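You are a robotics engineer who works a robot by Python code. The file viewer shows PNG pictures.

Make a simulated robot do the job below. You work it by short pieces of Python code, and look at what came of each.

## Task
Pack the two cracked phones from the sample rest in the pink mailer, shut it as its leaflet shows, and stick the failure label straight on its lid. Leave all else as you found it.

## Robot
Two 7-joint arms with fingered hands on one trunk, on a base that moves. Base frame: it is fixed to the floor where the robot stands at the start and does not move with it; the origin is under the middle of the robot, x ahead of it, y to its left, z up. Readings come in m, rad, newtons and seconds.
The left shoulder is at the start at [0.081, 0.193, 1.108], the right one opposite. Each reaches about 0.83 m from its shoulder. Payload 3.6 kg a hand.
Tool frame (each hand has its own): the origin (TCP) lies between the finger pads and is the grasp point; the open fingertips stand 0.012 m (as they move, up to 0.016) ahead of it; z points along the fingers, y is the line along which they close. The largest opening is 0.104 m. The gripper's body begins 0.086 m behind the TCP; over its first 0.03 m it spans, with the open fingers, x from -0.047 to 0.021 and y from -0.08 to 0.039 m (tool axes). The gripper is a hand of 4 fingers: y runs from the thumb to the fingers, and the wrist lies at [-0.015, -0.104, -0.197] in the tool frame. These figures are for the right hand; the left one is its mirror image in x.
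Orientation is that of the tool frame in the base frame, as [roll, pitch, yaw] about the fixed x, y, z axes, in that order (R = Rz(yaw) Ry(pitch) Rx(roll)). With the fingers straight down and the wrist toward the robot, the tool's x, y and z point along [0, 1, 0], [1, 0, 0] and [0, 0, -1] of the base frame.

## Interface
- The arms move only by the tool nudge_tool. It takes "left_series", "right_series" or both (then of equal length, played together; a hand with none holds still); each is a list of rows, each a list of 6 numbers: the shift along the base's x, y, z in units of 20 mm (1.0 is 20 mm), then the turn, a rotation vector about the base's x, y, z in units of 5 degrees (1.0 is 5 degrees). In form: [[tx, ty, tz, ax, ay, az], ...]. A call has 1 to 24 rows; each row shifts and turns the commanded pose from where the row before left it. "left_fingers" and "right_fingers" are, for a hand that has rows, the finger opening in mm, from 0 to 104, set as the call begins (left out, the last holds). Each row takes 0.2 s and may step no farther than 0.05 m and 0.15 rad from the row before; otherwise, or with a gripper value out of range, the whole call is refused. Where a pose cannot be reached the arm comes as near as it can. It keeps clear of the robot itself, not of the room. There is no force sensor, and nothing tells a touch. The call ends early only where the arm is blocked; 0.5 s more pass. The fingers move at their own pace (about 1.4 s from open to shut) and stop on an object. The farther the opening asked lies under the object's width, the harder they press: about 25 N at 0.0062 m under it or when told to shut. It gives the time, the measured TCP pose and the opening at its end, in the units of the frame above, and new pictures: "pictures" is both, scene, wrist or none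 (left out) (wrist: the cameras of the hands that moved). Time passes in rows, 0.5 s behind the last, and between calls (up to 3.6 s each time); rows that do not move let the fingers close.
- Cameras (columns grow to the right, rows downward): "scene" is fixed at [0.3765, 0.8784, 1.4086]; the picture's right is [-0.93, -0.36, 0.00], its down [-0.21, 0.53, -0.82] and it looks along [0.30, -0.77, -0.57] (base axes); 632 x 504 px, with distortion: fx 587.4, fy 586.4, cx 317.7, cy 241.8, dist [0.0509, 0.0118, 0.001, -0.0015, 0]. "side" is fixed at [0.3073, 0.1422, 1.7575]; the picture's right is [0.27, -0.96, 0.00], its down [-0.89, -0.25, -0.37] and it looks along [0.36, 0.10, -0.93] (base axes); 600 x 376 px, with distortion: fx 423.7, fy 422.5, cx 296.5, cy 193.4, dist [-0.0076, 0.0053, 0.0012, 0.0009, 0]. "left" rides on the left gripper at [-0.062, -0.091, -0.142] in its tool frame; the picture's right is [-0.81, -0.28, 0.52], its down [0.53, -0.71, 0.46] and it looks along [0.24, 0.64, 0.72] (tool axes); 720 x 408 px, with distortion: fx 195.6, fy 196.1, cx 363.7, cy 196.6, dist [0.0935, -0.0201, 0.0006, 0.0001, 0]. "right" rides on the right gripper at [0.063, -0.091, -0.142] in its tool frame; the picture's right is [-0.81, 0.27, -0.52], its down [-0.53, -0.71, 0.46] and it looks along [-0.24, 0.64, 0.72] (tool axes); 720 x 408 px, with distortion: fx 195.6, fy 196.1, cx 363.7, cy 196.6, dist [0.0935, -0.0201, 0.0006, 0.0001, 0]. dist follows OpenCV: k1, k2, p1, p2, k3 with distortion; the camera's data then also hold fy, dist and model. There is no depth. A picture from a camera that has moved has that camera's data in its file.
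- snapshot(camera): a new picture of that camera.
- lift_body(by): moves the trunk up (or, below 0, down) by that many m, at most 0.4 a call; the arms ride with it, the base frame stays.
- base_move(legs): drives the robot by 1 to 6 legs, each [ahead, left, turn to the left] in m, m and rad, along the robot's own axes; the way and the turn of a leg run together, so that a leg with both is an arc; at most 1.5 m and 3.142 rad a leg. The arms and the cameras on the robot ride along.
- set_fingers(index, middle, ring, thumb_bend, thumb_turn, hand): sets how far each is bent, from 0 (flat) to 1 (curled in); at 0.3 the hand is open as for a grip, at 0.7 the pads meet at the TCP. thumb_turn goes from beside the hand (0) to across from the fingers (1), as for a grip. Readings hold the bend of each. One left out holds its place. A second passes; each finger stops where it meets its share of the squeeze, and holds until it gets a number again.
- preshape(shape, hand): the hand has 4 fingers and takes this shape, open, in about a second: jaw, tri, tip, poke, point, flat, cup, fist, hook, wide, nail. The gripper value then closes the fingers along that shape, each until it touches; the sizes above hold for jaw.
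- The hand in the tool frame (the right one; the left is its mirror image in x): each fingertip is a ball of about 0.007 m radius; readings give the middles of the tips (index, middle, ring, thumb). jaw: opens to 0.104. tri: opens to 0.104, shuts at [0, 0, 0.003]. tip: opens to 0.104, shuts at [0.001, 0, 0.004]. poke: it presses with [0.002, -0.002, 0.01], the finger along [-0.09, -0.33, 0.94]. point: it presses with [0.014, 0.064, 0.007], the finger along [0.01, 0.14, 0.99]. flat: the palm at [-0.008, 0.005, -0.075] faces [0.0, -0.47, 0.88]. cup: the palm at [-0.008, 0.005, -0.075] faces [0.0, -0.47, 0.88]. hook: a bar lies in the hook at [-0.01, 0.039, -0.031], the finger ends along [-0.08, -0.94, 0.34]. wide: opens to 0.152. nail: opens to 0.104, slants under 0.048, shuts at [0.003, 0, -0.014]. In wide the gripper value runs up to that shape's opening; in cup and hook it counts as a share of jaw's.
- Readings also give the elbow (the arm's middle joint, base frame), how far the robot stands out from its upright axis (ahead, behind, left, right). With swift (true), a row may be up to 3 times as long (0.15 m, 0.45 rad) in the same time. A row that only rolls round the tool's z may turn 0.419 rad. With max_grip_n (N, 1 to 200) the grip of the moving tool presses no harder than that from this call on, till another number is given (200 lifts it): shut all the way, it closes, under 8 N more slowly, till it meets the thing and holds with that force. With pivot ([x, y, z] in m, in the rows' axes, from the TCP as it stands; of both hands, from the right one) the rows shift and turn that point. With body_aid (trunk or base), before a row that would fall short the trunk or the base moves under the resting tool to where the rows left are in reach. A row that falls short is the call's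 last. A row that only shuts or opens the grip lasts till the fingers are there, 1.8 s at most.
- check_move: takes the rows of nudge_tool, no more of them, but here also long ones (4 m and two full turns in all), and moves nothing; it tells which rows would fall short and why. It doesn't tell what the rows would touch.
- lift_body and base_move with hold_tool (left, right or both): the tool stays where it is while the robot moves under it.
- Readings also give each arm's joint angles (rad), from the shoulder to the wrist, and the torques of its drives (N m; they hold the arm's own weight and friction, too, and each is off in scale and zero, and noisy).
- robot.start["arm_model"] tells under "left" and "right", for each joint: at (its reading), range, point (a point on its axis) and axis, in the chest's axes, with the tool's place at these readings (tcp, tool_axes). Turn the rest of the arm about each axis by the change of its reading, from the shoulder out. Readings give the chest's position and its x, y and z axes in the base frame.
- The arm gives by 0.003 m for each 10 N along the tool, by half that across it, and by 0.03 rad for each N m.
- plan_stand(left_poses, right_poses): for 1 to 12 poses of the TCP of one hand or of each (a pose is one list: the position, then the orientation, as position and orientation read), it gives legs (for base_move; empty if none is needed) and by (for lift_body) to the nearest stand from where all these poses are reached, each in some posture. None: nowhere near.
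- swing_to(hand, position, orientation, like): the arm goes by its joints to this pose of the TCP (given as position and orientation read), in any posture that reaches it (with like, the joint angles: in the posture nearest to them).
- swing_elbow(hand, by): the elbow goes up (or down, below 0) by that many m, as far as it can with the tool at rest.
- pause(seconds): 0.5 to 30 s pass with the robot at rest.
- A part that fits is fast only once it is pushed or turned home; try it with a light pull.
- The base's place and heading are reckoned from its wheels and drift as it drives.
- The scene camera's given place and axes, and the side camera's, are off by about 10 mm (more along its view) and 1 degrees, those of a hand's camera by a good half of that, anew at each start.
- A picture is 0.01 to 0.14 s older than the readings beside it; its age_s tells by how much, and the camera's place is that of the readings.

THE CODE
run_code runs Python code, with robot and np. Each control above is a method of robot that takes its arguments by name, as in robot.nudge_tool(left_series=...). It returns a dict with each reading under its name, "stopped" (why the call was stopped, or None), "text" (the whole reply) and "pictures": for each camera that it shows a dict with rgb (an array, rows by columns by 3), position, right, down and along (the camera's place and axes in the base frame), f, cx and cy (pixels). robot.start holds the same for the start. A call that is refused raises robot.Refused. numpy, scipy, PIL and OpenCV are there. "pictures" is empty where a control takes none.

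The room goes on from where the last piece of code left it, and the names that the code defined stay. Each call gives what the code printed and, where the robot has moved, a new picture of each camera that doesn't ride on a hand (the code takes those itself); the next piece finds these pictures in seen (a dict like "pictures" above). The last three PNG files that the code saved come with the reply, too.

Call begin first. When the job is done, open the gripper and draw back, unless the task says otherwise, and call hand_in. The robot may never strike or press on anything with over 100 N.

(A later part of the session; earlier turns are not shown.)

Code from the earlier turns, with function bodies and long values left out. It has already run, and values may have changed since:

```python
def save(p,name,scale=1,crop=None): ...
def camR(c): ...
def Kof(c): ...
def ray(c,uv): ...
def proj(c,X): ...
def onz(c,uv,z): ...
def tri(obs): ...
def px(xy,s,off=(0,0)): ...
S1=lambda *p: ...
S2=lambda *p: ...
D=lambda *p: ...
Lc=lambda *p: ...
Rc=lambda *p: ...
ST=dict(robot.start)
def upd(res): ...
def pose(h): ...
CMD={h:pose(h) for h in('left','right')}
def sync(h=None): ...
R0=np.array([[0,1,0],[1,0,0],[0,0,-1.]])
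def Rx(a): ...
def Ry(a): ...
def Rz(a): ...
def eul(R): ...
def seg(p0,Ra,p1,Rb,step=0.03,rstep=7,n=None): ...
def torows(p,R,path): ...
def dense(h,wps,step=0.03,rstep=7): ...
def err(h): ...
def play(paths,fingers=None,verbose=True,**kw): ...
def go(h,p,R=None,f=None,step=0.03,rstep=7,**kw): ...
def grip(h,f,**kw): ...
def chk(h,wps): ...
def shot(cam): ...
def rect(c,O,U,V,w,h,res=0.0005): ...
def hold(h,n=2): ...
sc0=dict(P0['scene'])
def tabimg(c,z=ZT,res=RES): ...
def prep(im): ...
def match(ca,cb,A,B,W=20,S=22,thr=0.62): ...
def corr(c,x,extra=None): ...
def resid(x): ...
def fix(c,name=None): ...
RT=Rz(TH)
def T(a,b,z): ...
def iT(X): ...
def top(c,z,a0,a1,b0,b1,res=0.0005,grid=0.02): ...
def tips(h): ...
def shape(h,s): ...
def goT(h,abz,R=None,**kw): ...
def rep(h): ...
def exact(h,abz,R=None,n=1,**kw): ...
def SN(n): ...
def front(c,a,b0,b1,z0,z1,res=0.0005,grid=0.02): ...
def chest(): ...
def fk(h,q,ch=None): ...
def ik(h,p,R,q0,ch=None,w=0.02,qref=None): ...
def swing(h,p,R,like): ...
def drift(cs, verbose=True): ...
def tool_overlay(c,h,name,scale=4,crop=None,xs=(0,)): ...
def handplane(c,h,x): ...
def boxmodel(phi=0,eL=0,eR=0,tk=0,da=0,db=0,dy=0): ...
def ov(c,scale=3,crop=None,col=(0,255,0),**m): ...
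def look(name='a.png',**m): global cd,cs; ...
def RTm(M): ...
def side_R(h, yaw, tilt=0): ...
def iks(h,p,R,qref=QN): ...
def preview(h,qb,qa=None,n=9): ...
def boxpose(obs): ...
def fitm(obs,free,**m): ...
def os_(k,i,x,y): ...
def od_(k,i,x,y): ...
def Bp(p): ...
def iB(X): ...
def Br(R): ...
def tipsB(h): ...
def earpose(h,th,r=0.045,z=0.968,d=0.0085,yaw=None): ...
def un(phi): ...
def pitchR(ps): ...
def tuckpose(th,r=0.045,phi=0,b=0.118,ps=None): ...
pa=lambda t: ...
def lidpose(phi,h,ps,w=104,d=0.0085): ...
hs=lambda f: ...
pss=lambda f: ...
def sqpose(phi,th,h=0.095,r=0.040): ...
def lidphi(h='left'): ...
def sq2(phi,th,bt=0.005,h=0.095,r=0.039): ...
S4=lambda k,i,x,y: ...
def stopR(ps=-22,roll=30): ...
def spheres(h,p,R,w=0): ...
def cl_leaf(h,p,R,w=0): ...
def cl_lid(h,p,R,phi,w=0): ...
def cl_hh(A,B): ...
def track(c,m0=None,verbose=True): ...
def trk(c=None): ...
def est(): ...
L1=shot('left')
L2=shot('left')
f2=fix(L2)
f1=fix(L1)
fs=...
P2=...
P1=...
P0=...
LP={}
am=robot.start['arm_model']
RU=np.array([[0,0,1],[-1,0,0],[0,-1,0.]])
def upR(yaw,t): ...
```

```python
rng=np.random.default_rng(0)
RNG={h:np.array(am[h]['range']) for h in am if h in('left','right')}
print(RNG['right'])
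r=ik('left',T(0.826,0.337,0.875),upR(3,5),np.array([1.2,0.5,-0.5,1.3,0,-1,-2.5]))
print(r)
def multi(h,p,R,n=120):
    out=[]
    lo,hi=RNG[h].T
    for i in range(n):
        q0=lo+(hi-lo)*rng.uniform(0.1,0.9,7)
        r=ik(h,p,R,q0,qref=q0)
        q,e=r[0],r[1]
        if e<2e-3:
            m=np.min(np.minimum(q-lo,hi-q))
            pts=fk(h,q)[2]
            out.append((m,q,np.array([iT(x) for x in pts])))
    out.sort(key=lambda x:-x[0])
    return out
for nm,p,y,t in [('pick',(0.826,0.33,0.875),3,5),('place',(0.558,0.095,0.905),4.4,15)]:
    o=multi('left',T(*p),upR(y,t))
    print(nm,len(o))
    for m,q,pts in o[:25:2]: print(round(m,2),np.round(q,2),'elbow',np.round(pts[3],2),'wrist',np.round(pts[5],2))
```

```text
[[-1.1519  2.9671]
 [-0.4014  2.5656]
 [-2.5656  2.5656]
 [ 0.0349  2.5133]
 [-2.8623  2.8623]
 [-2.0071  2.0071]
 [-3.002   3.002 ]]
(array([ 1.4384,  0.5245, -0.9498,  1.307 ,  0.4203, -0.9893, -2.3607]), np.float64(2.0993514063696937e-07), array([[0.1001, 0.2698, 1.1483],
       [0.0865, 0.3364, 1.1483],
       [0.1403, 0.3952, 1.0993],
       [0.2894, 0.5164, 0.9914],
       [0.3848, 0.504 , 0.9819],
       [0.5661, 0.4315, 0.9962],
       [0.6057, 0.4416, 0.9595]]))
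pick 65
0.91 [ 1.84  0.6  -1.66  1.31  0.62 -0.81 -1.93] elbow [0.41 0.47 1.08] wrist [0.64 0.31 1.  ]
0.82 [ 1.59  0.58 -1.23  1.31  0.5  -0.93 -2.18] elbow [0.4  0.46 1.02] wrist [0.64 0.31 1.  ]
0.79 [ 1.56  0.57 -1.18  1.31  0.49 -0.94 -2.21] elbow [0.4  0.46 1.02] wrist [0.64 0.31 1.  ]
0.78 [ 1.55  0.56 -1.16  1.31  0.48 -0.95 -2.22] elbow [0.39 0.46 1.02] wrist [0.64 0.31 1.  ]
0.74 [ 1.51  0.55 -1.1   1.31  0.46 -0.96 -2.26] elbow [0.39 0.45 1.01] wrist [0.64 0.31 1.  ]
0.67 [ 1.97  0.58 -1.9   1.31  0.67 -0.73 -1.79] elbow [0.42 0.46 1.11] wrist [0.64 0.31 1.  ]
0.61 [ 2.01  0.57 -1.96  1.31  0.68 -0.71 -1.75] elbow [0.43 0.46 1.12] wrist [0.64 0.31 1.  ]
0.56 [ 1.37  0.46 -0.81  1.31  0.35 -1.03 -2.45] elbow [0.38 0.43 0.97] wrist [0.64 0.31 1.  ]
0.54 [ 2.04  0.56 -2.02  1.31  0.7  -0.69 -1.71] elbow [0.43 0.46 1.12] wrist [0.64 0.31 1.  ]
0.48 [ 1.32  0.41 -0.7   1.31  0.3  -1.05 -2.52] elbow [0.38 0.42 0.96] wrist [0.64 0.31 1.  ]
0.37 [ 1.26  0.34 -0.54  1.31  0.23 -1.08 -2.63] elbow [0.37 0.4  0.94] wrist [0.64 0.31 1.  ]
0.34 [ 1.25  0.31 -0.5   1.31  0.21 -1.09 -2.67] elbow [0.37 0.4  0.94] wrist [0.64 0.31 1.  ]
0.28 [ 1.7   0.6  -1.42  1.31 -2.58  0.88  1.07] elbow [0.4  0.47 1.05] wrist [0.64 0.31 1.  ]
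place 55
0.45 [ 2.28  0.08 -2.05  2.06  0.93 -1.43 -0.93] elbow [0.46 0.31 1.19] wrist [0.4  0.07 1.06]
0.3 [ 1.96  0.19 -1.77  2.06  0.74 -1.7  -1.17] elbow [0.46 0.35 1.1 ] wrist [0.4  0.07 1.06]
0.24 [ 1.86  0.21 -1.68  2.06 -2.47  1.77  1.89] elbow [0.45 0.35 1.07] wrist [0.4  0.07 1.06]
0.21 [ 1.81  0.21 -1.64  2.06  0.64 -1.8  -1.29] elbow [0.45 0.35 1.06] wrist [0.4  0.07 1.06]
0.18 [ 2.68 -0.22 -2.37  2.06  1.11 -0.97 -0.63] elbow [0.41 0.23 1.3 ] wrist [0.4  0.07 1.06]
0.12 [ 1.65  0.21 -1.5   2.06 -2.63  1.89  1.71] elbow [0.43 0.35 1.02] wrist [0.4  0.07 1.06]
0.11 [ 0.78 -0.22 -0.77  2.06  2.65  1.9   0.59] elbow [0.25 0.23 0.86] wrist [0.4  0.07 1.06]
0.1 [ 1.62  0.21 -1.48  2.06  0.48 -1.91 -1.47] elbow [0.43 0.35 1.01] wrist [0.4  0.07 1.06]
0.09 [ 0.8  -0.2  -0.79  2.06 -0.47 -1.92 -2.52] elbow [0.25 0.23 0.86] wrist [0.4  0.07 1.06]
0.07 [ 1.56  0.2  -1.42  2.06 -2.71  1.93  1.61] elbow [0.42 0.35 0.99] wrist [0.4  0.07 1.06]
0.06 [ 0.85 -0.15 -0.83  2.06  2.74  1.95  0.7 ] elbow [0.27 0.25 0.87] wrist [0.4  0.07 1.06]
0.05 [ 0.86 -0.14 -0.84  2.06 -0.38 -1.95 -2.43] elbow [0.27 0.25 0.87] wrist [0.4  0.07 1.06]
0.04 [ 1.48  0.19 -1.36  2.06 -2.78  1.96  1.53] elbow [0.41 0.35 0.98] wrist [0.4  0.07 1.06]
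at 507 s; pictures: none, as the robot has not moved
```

```python
goT('left',(0.78,0.45,1.03),RT@Ry(-25)@R0,f=30)
rep('left')
qb=ik('left',T(0.76,0.37,1.0),upR(3,8),np.array([1.84,0.6,-1.66,1.31,0.62,-0.81,-1.93]),qref=np.array([1.84,0.7,-1.6,1.4,0.62,-0.81,-1.93]))
print(np.round(qb[0],2),qb[1],np.round([iT(x) for x in qb[2]],2))
preview('left',qb[0])
print(ST['left_joint angles'])
```

```text
left t 507.8 T [0.7765 0.4509 1.0315] errT [-3.5  0.9  1.5] [0.2 0.  0.1] w 0.0306 elbowT [0.33  0.569 1.134]
left t 507.8 T [0.7765 0.4509 1.0315] errT [-3.5  0.9  1.5] [0.2 0.  0.1] w 0.0306 elbowT [0.33  0.569 1.134]
[ 2.06  0.9  -1.58  1.74  0.88 -1.08 -2.07] 2.110021108465685e-08 [[0.15 0.24 1.15]
 [0.15 0.31 1.15]
 [0.21 0.39 1.15]
 [0.37 0.54 1.14]
 [0.45 0.49 1.14]
 [0.58 0.35 1.13]
 [0.62 0.35 1.09]]
   0.0 [0.777  0.4492 1.0315] [0.5993 0.4643 1.1665] [0.331  0.5684 1.1356]
   0.12 [0.7696 0.4467 1.0174] [0.5992 0.4484 1.1623] [0.3356 0.5651 1.136 ]
   0.25 [0.7644 0.4451 1.0084] [0.5985 0.4328 1.1579] [0.3402 0.5617 1.1364]
   0.38 [0.7615 0.4423 1.004 ] [0.597  0.4174 1.1535] [0.3447 0.5582 1.137 ]
   0.5 [0.7608 0.4366 1.003 ] [0.5949 0.4023 1.1491] [0.3491 0.5547 1.1376]
   0.62 [0.7616 0.4266 1.0039] [0.5922 0.3875 1.1446] [0.3534 0.5511 1.1382]
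   0.75 [0.7626 0.4118 1.0047] [0.5888 0.3731 1.1401] [0.3577 0.5474 1.139 ]
   0.88 [0.7626 0.3925 1.0039] [0.5848 0.3591 1.1355] [0.3618 0.5437 1.1398]
   1.0 [0.76 0.37 1.  ] [0.5802 0.3455 1.1309] [0.3659 0.5399 1.1407]
[1.993, 1.04, -1.372, 1.524, 0.894, -0.756, 0.714]
at 508 s; pictures: scene, side
```

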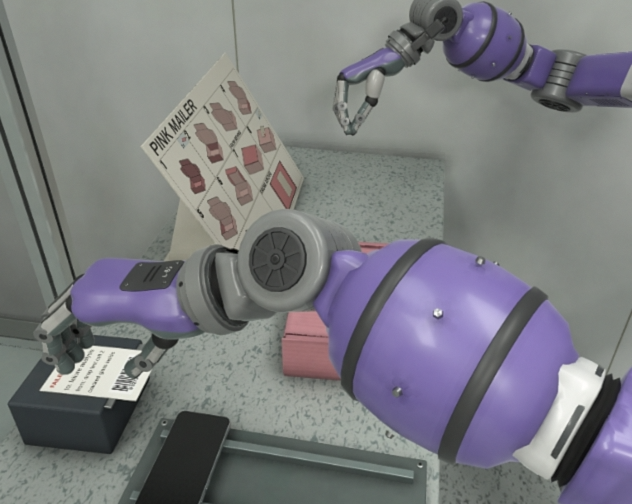

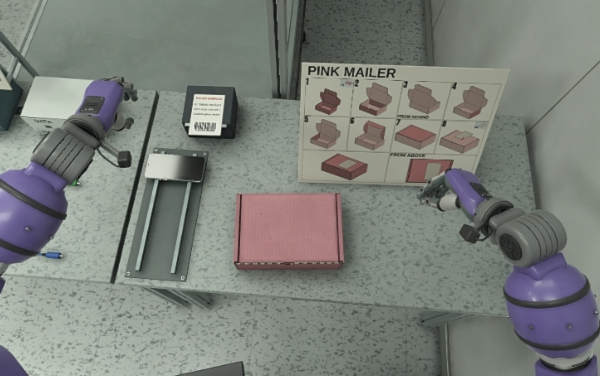

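```python
swing('left',T(0.76,0.37,1.0),upR(3,8),qb[0].tolist())
rep('left'); print(ST['left_joint angles']); print(tips('left'))
c=shot('left'); save(c['rgb'],'a.png',2)
cs=SN('scene'); save(cs['rgb'],'b.png',2)
```

```text
None [2.028, 0.895, -1.541, 1.738, 0.866, -1.103, -2.08]
left t 511.3 T [0.7614 0.3702 0.9996] errT [0. 0. 0.] [0. 0. 0.] w 0.0288 elbowT [0.365 0.543 1.136]
left t 511.3 T [0.7614 0.3702 0.9996] errT [0. 0. 0.] [0. 0. 0.] w 0.0288 elbowT [0.365 0.543 1.136]
[2.028, 0.895, -1.541, 1.738, 0.866, -1.103, -2.08]
[[0.7622 0.3764 0.9768]
 [0.7623 0.3588 0.9777]
 [0.7598 0.3432 0.9773]
 [0.7674 0.3706 1.0222]]
at 511 s; pictures: scene, side, a.png, b.png
```

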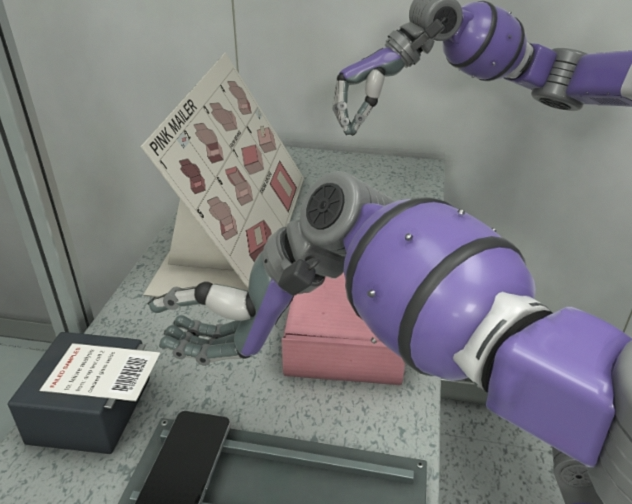

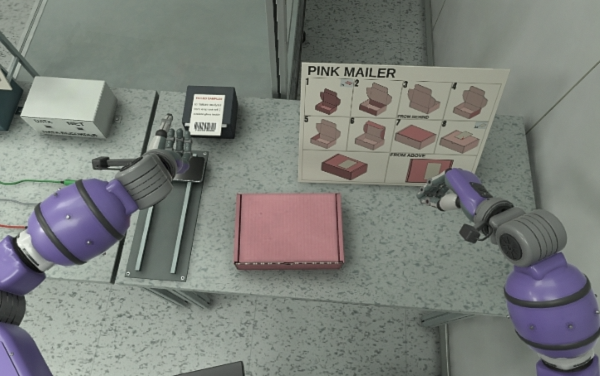

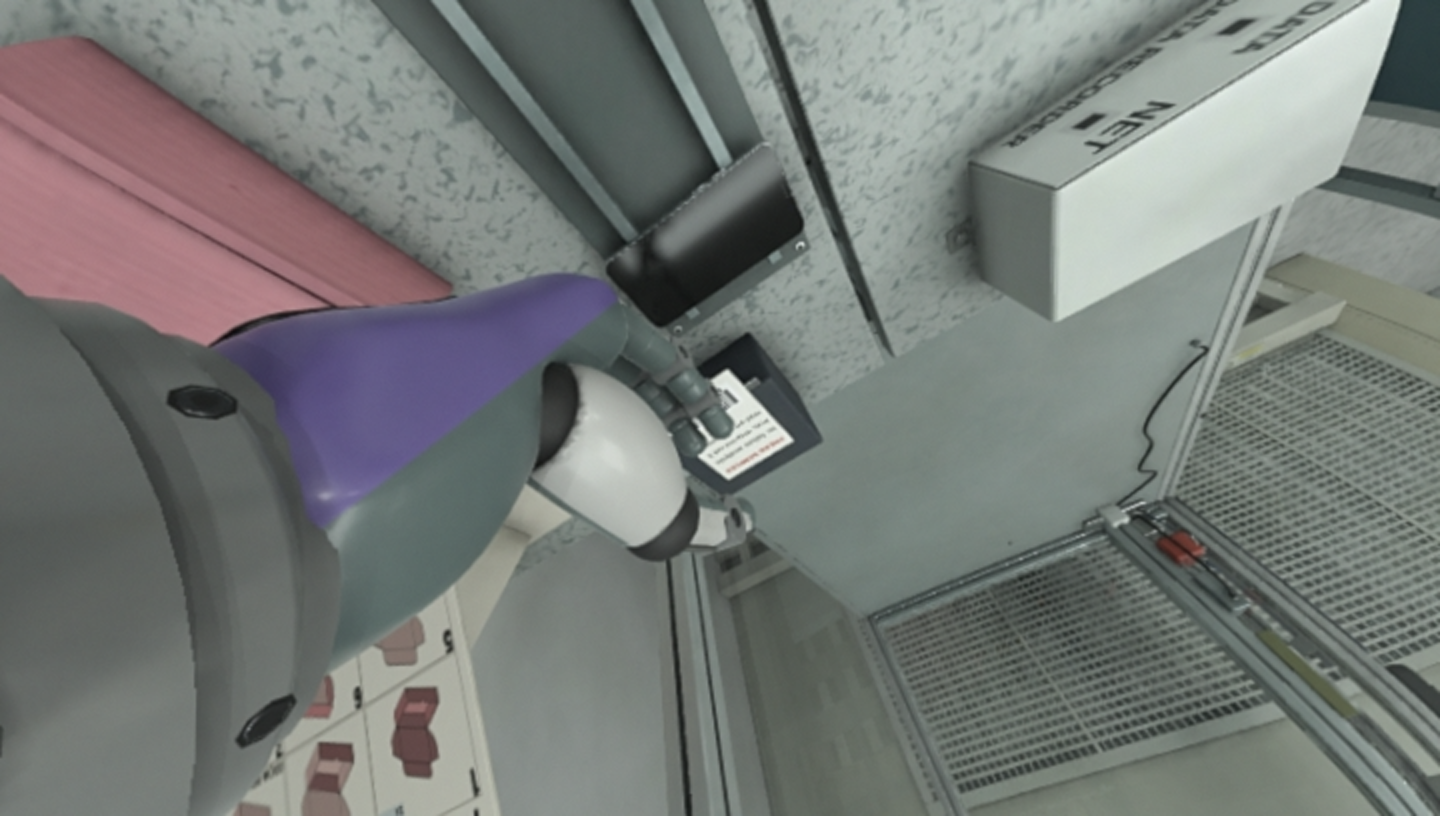

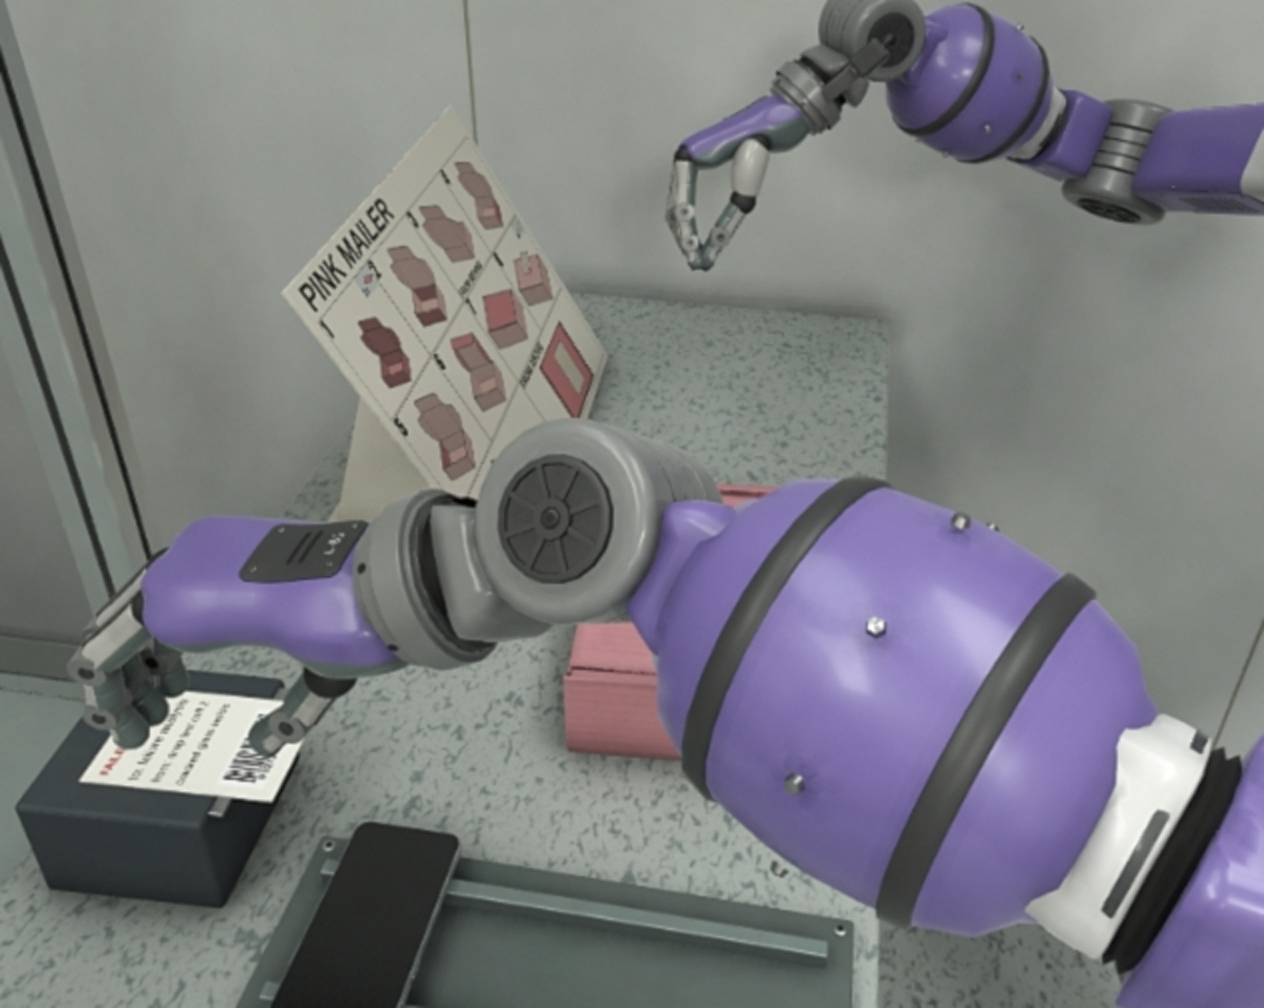

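```python
def tipsTool(h):
    p,R=pose(h)
    return (np.array(ST[h+'_fingertips'])-p)@R
try: print(np.round(tipsTool('left'),4))
except Exception as e: print(e, ST['left_fingertips'], pose('left'))
grip('left',0,max_grip_n=16)
rep('left'); print(tips('left')); print(ST['left_bend'])
try: print(np.round(tipsTool('left'),4))
except Exception as e: print(e)
cs=shot('scene'); 
fs_=fix(cs,'scene')
im=cs['rgb'].copy()
import cv2
sc=5; x0,y0,x1,y1=130,230,310,390
im=cv2.resize(im[y0:y1,x0:x1],None,fx=sc,fy=sc,interpolation=cv2.INTER_CUBIC)
p,R=pose('left')
S=spheres('left',p,R,0)
print(type(S), S if not isinstance(S,(list,tuple)) else [np.shape(s) for s in S][:5])
save(im,'a.png')
```

```text
[[ 0.3033  1.0941 -0.6358]
 [ 0.3084  1.0928 -0.619 ]
 [ 0.3115  1.0939 -0.6035]
 [ 0.349   1.0964 -0.6411]]
left t 512.8 p [0.6742 0.5123 0.9997] err [0.1 0.1 0.1] [ 0.1  0.  -0.2] w 0.0
left t 512.8 T [0.7615 0.3703 0.9997] errT [0.1 0.1 0.1] [ 0.1  0.  -0.2] w 0.0 elbowT [0.365 0.543 1.136]
[[0.7642 0.3769 0.9949]
 [0.7645 0.36   0.9968]
 [0.7621 0.3418 0.9955]
 [0.7637 0.3698 1.0048]]
[0.7, 0.71, 0.71, 0.7, 1.0]
[[ 0.3242  1.095  -0.6397]
 [ 0.3301  1.0937 -0.6238]
 [ 0.3329  1.0943 -0.6056]
 [ 0.3352  1.0967 -0.635 ]]
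<class 'tuple'> [(28, 3), (28,)]
at 513 s; pictures: scene, side, a.png
```

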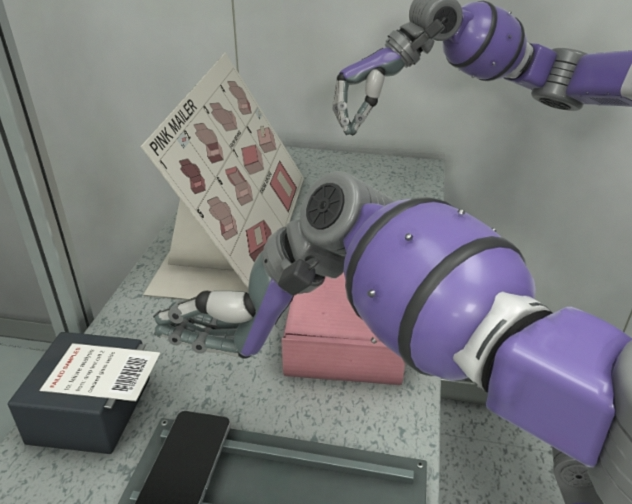

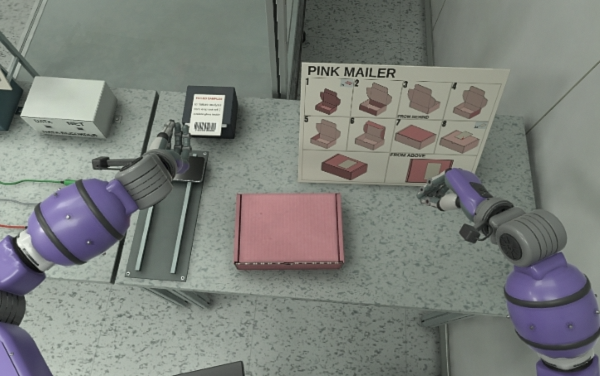

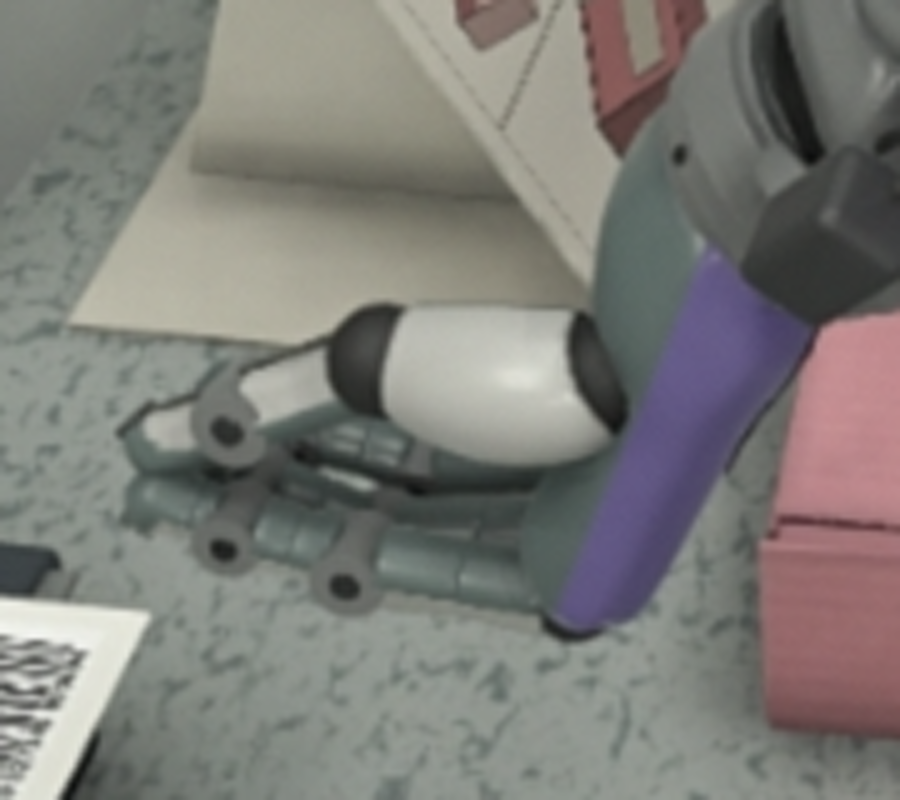

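```python
print(ST['left_fingertips'])
def toolview(c,h,x,z0=-0.13,z1=0.03,y0=-0.06,y1=0.07,res=0.0002,pR=None):
    p,R=pR if pR else pose(h)
    zz=np.arange(z1,z0,-res); yy=np.arange(y0,y1,res)
    Z,Y=np.meshgrid(zz,yy)
    X=np.stack([np.full_like(Z,x),Y,Z],-1).reshape(-1,3)@R.T+p
    uv=proj(c,X).reshape(len(yy),len(zz),2).astype(np.float32)
    im=cv2.remap(c['rgb'],uv[...,0],uv[...,1],cv2.INTER_CUBIC)
    im=np.ascontiguousarray(im)
    for z in np.arange(np.ceil(z0*100)/100,z1,0.01):
        u=int((z1-z)/res); cv2.line(im,(u,0),(u,im.shape[0]),(255,255,0) if abs(z)>1e-6 else (255,0,0),1); cv2.putText(im,'%d'%round(z*1000),(u+2,12),0,0.4,(255,0,0))
    for y in np.arange(np.ceil(y0*100)/100,y1,0.01):
        v=int((y-y0)/res); cv2.line(im,(0,v),(im.shape[1],v),(255,255,0) if abs(y)>1e-6 else (255,0,0),1); cv2.putText(im,'%d'%round(y*1000),(2,v-2),0,0.4,(255,0,0))
    return im
save(toolview(fs_,'left',-0.014),'a.png')
```

```text
[[-0.0065, 0.0043, 0.0037], [0.0104, 0.0025, 0.0028], [0.0285, 0.0043, -0.0003], [0.0006, -0.0053, 0.0014]]
at 513 s; pictures: a.png
```

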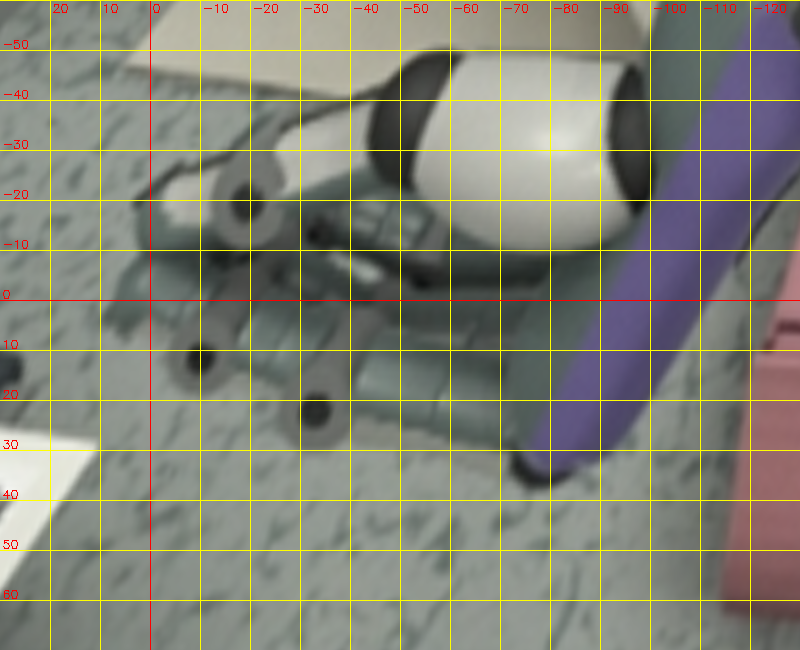

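```python
RL=upR(2.9,6)
grip('left',24,max_grip_n=16)
print(chk('left',[(T(0.79,0.334,0.93),RL),(T(0.79,0.334,0.877),RL),(T(0.823,0.336,0.875),RL)]))
goT('left',(0.79,0.334,0.93),RL,step=0.02)
goT('left',(0.79,0.334,0.885),RL,step=0.012)
exact('left',(0.795,0.334,0.877),RL)
rep('left'); print(tips('left'))
c=shot('left'); cs=shot('scene')
def mark(c,pts,col=(255,0,0),scale=4,crop=None,lines=()):
    im=c['rgb']; x0,y0,x1,y1=crop if crop else (0,0,im.shape[1],im.shape[0])
    im=np.ascontiguousarray(cv2.resize(im[y0:y1,x0:x1],None,fx=scale,fy=scale,interpolation=cv2.INTER_CUBIC))
    def P(p):
        uv=proj(c,T(*p))[0]; return (int(round((uv[0]-x0+0.5)*scale-0.5)),int(round((uv[1]-y0+0.5)*scale-0.5)))
    for p in pts: cv2.circle(im,P(p),3,col,-1)
    for l in lines:
        for i in range(len(l)-1):
            seg=np.linspace(l[i],l[i+1],8)
            for j in range(7): cv2.line(im,P(seg[j]),P(seg[j+1]),(0,255,255),1)
    return im
LAB=[LP[k] for k in ['FL','FR','BR','BL','FL']]
save(mark(fix(c),tips('left'),scale=5,crop=(280,150,480,330),lines=[LAB]),'a.png')
save(mark(fix(cs,'scene'),tips('left'),scale=4,crop=(0,290,280,490),lines=[LAB]),'b.png')
```

```text
left t 513.9 p [0.6742 0.5123 0.9997] err [0.1 0.1 0.1] [ 0.1  0.  -0.2] w 0.0225
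every row is in reach
left fingertips at the last pose, as now bent (base frame): [[0.74, 0.497, 0.856], [0.744, 0.48, 0.856], [0.745, 0.463, 0.857], [0.745, 0.491, 0.895]]
left t 515.5 T [0.7877 0.3335 0.9284] errT [-2.3 -0.5 -1.6] [ 0.  -0.  -0.1] w 0.0226 elbowT [0.394 0.501 1.096]
left t 516.6 T [0.7883 0.3336 0.8854] errT [-1.7 -0.4  0.4] [-0.   0.  -0.1] w 0.0226 elbowT [0.392 0.499 1.077]
left t 517.2 T [0.7943 0.3349 0.8786] errT [-0.7  0.9  1.6] [0.1 0.1 0.1] w 0.0226 elbowT [0.397 0.492 1.076]
left t 517.6 T [0.795  0.3337 0.8751] errT [-0.7  0.6 -0.3] [ 0.  -0.  -0.1] w 0.0226 elbowT [0.395 0.489 1.069]
left t 517.6 T [0.795  0.3337 0.8751] errT [-0.7  0.6 -0.3] [ 0.  -0.  -0.1] w 0.0226 elbowT [0.395 0.489 1.069]
[[0.7965 0.3403 0.8563]
 [0.7977 0.3225 0.8558]
 [0.7946 0.3055 0.8559]
 [0.8002 0.3342 0.8953]]
at 518 s; pictures: scene, side, a.png, b.png
```

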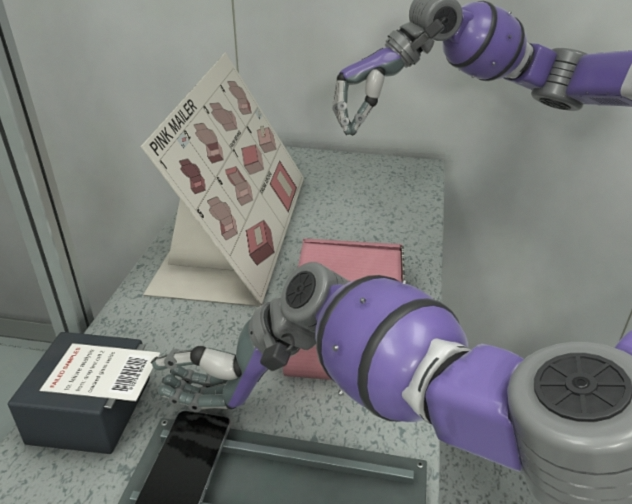

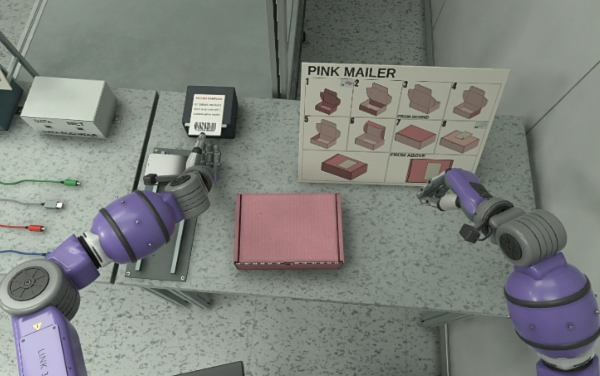

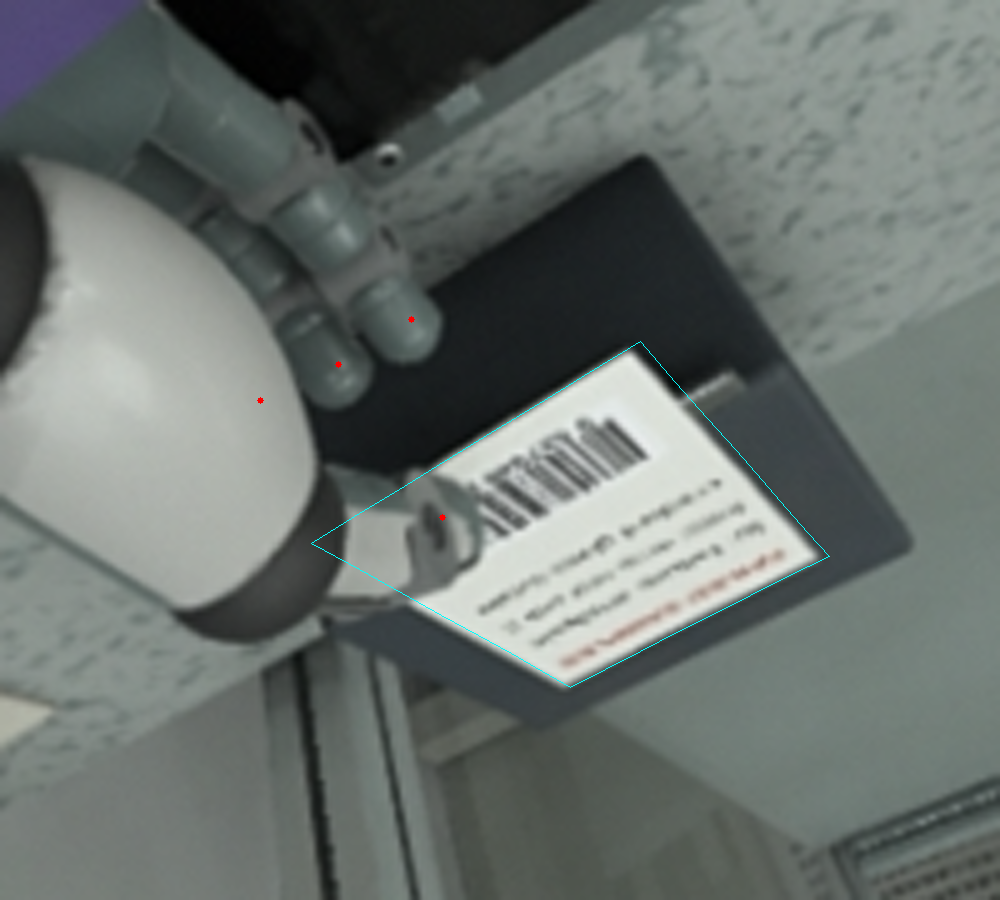

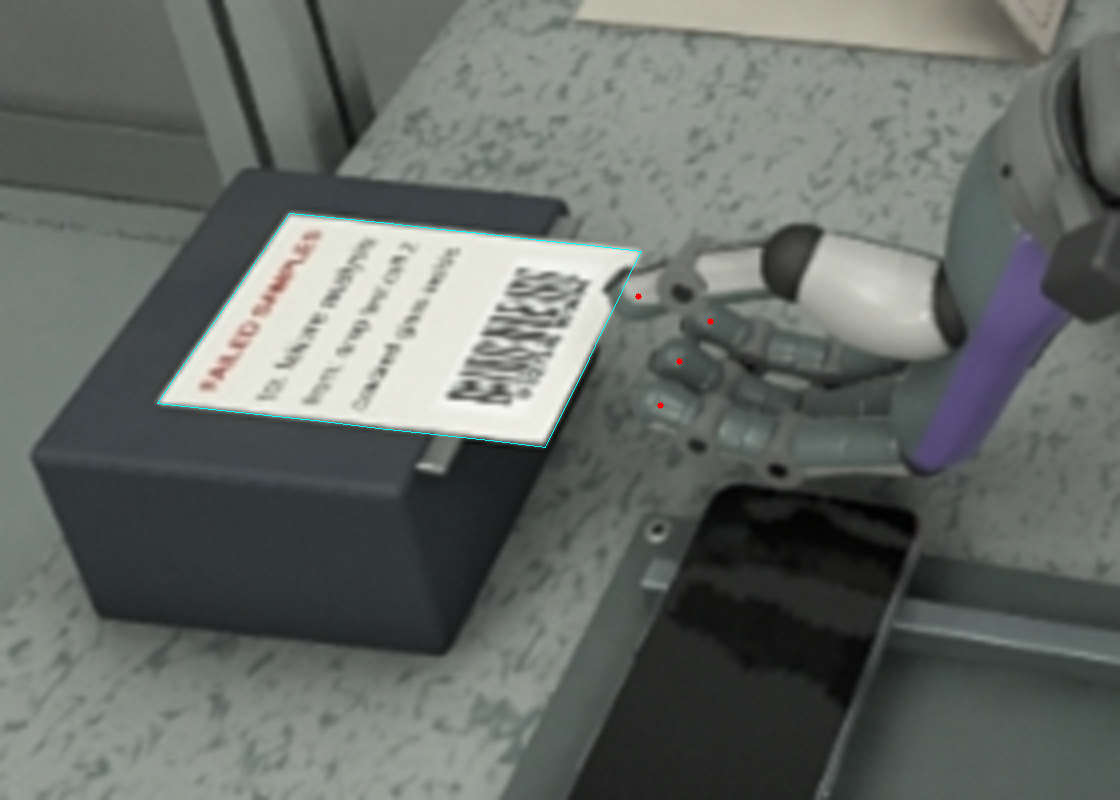

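```python
goT('left',(0.821,0.335,0.875),RL,step=0.007)
exact('left',(0.8232,0.336,0.8745),RL)
print(tips('left'))
c=shot('left'); cs=shot('scene')
save(mark(fix(c),tips('left'),scale=5,crop=(280,150,480,330),lines=[LAB]),'a.png')
save(mark(fix(cs,'scene'),tips('left'),scale=4,crop=(0,290,280,490),lines=[LAB]),'b.png')
```

```text
left t 518.9 T [0.8183 0.335  0.8759] errT [-2.7 -0.   0.9] [ 0.  -0.  -0.1] w 0.0226 elbowT [0.405 0.473 1.07 ]
left t 519.4 T [0.8227 0.335  0.8749] errT [-0.5 -1.   0.4] [-0.1  0.  -0. ] w 0.0226 elbowT [0.409 0.47  1.072]
left t 519.9 T [0.8223 0.3373 0.8752] errT [-1.4  0.3  1.1] [ 0.  -0.1  0.1] w 0.0226 elbowT [0.41  0.474 1.073]
[[0.8239 0.3439 0.8564]
 [0.825  0.3261 0.8559]
 [0.822  0.3092 0.856 ]
 [0.8275 0.3378 0.8954]]
at 520 s; pictures: scene, side, a.png, b.png
```

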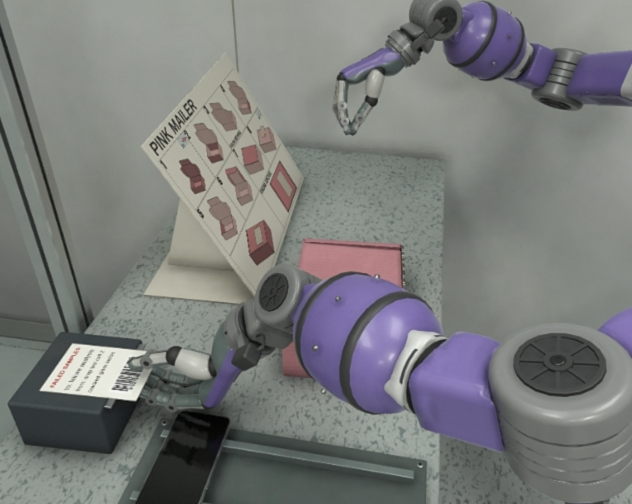

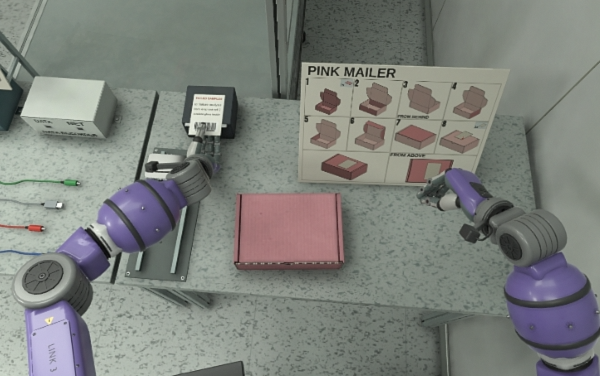

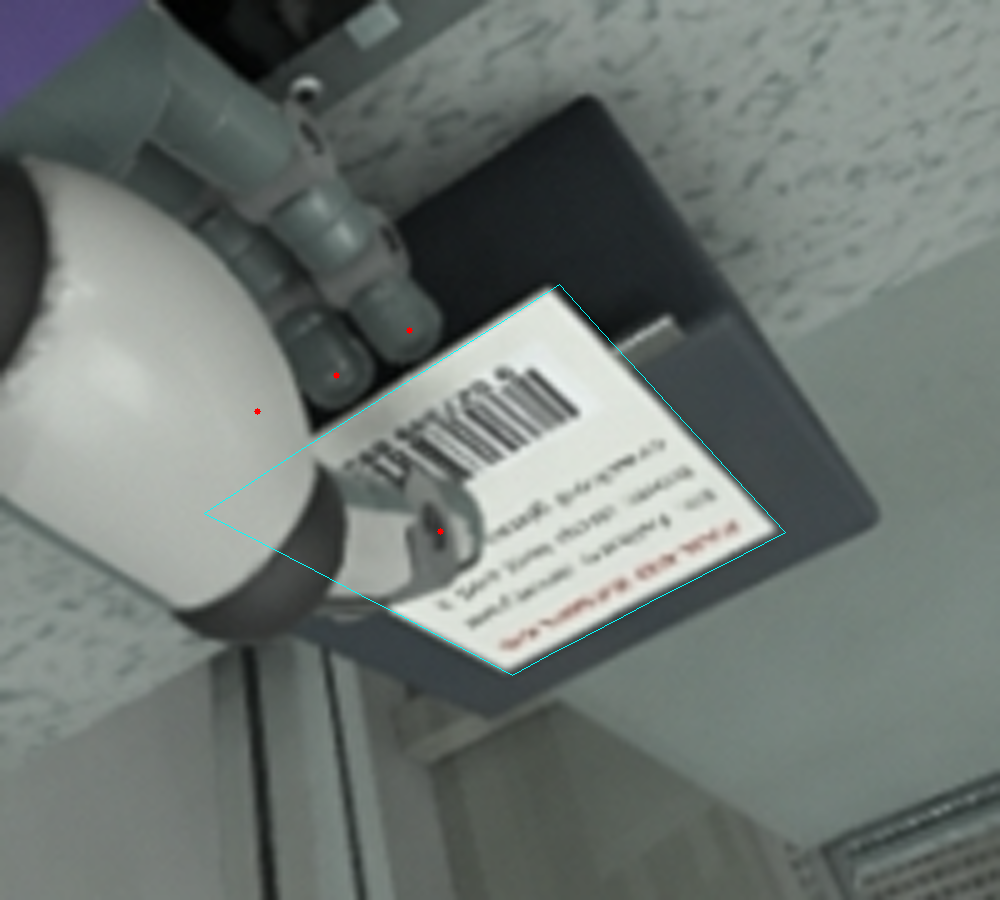

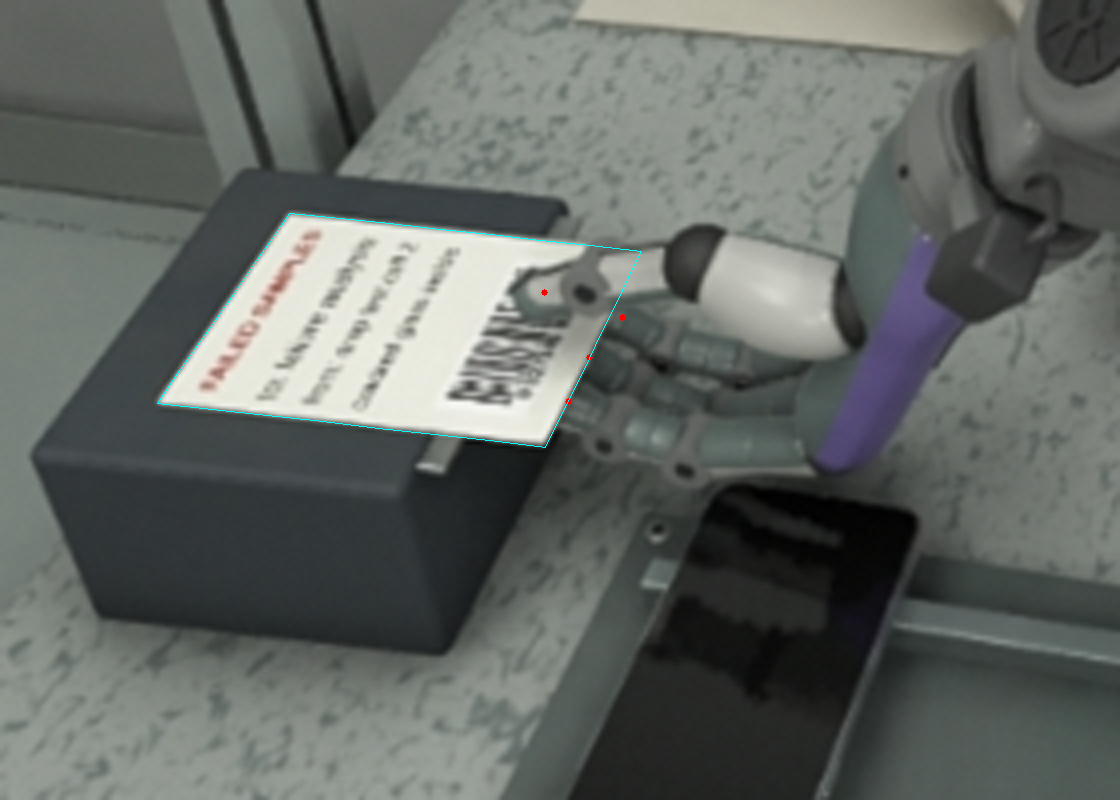

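```python
p,R=CMD['left']
go('left',p+RT@np.array([0.0015,0,-0.0005]),R,f=8,max_grip_n=12)
hold('left',2)
rep('left'); print(tips('left'))
cs=shot('scene')
save(mark(fix(cs,'scene'),[],scale=4,crop=(0,290,280,490),lines=[LAB]),'c.png')
grip('left',0,max_grip_n=12)
rep('left'); print(tips('left')); print(ST['left_fingertips'],ST['left_bend'])
c=shot('left'); cs=shot('scene')
save(mark(fix(c),[],scale=5,crop=(280,150,480,330),lines=[LAB]),'a.png')
save(mark(fix(cs,'scene'),[],scale=4,crop=(0,290,280,490),lines=[LAB]),'b.png')
```

```text
left t 520.6 p [0.7416 0.4919 0.8747] err [-1.6 -0.3  1.1] [ 0.  -0.1  0.1] w 0.0117
left t 521.5 T [0.8234 0.3372 0.8746] errT [-1.8  0.2  1. ] [ 0.  -0.1  0.1] w 0.0071 elbowT [0.41  0.474 1.072]
[[0.8252 0.343  0.8648]
 [0.8268 0.3268 0.8631]
 [0.8247 0.3089 0.8637]
 [0.828  0.3373 0.8859]]
left t 522.4 p [0.7429 0.4931 0.8741] err [-0.3  0.9  0.5] [ 0.1 -0.   0.1] w 0.0
left t 522.4 T [0.8251 0.338  0.8741] errT [-0.1  1.   0.5] [ 0.1 -0.   0.1] w 0.0 elbowT [0.41  0.474 1.072]
[[0.8276 0.3437 0.8685]
 [0.8294 0.327  0.8688]
 [0.827  0.3103 0.8695]
 [0.829  0.339  0.88  ]]
[[-0.0056, 0.0053, 0.0033], [0.0112, 0.0049, 0.0042], [0.0277, 0.0045, 0.0009], [-0.0008, -0.0063, 0.0033]] [0.71, 0.7, 0.7, 0.7, 1.0]
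at 522 s; pictures: scene, side, c.png, a.png, b.png
```

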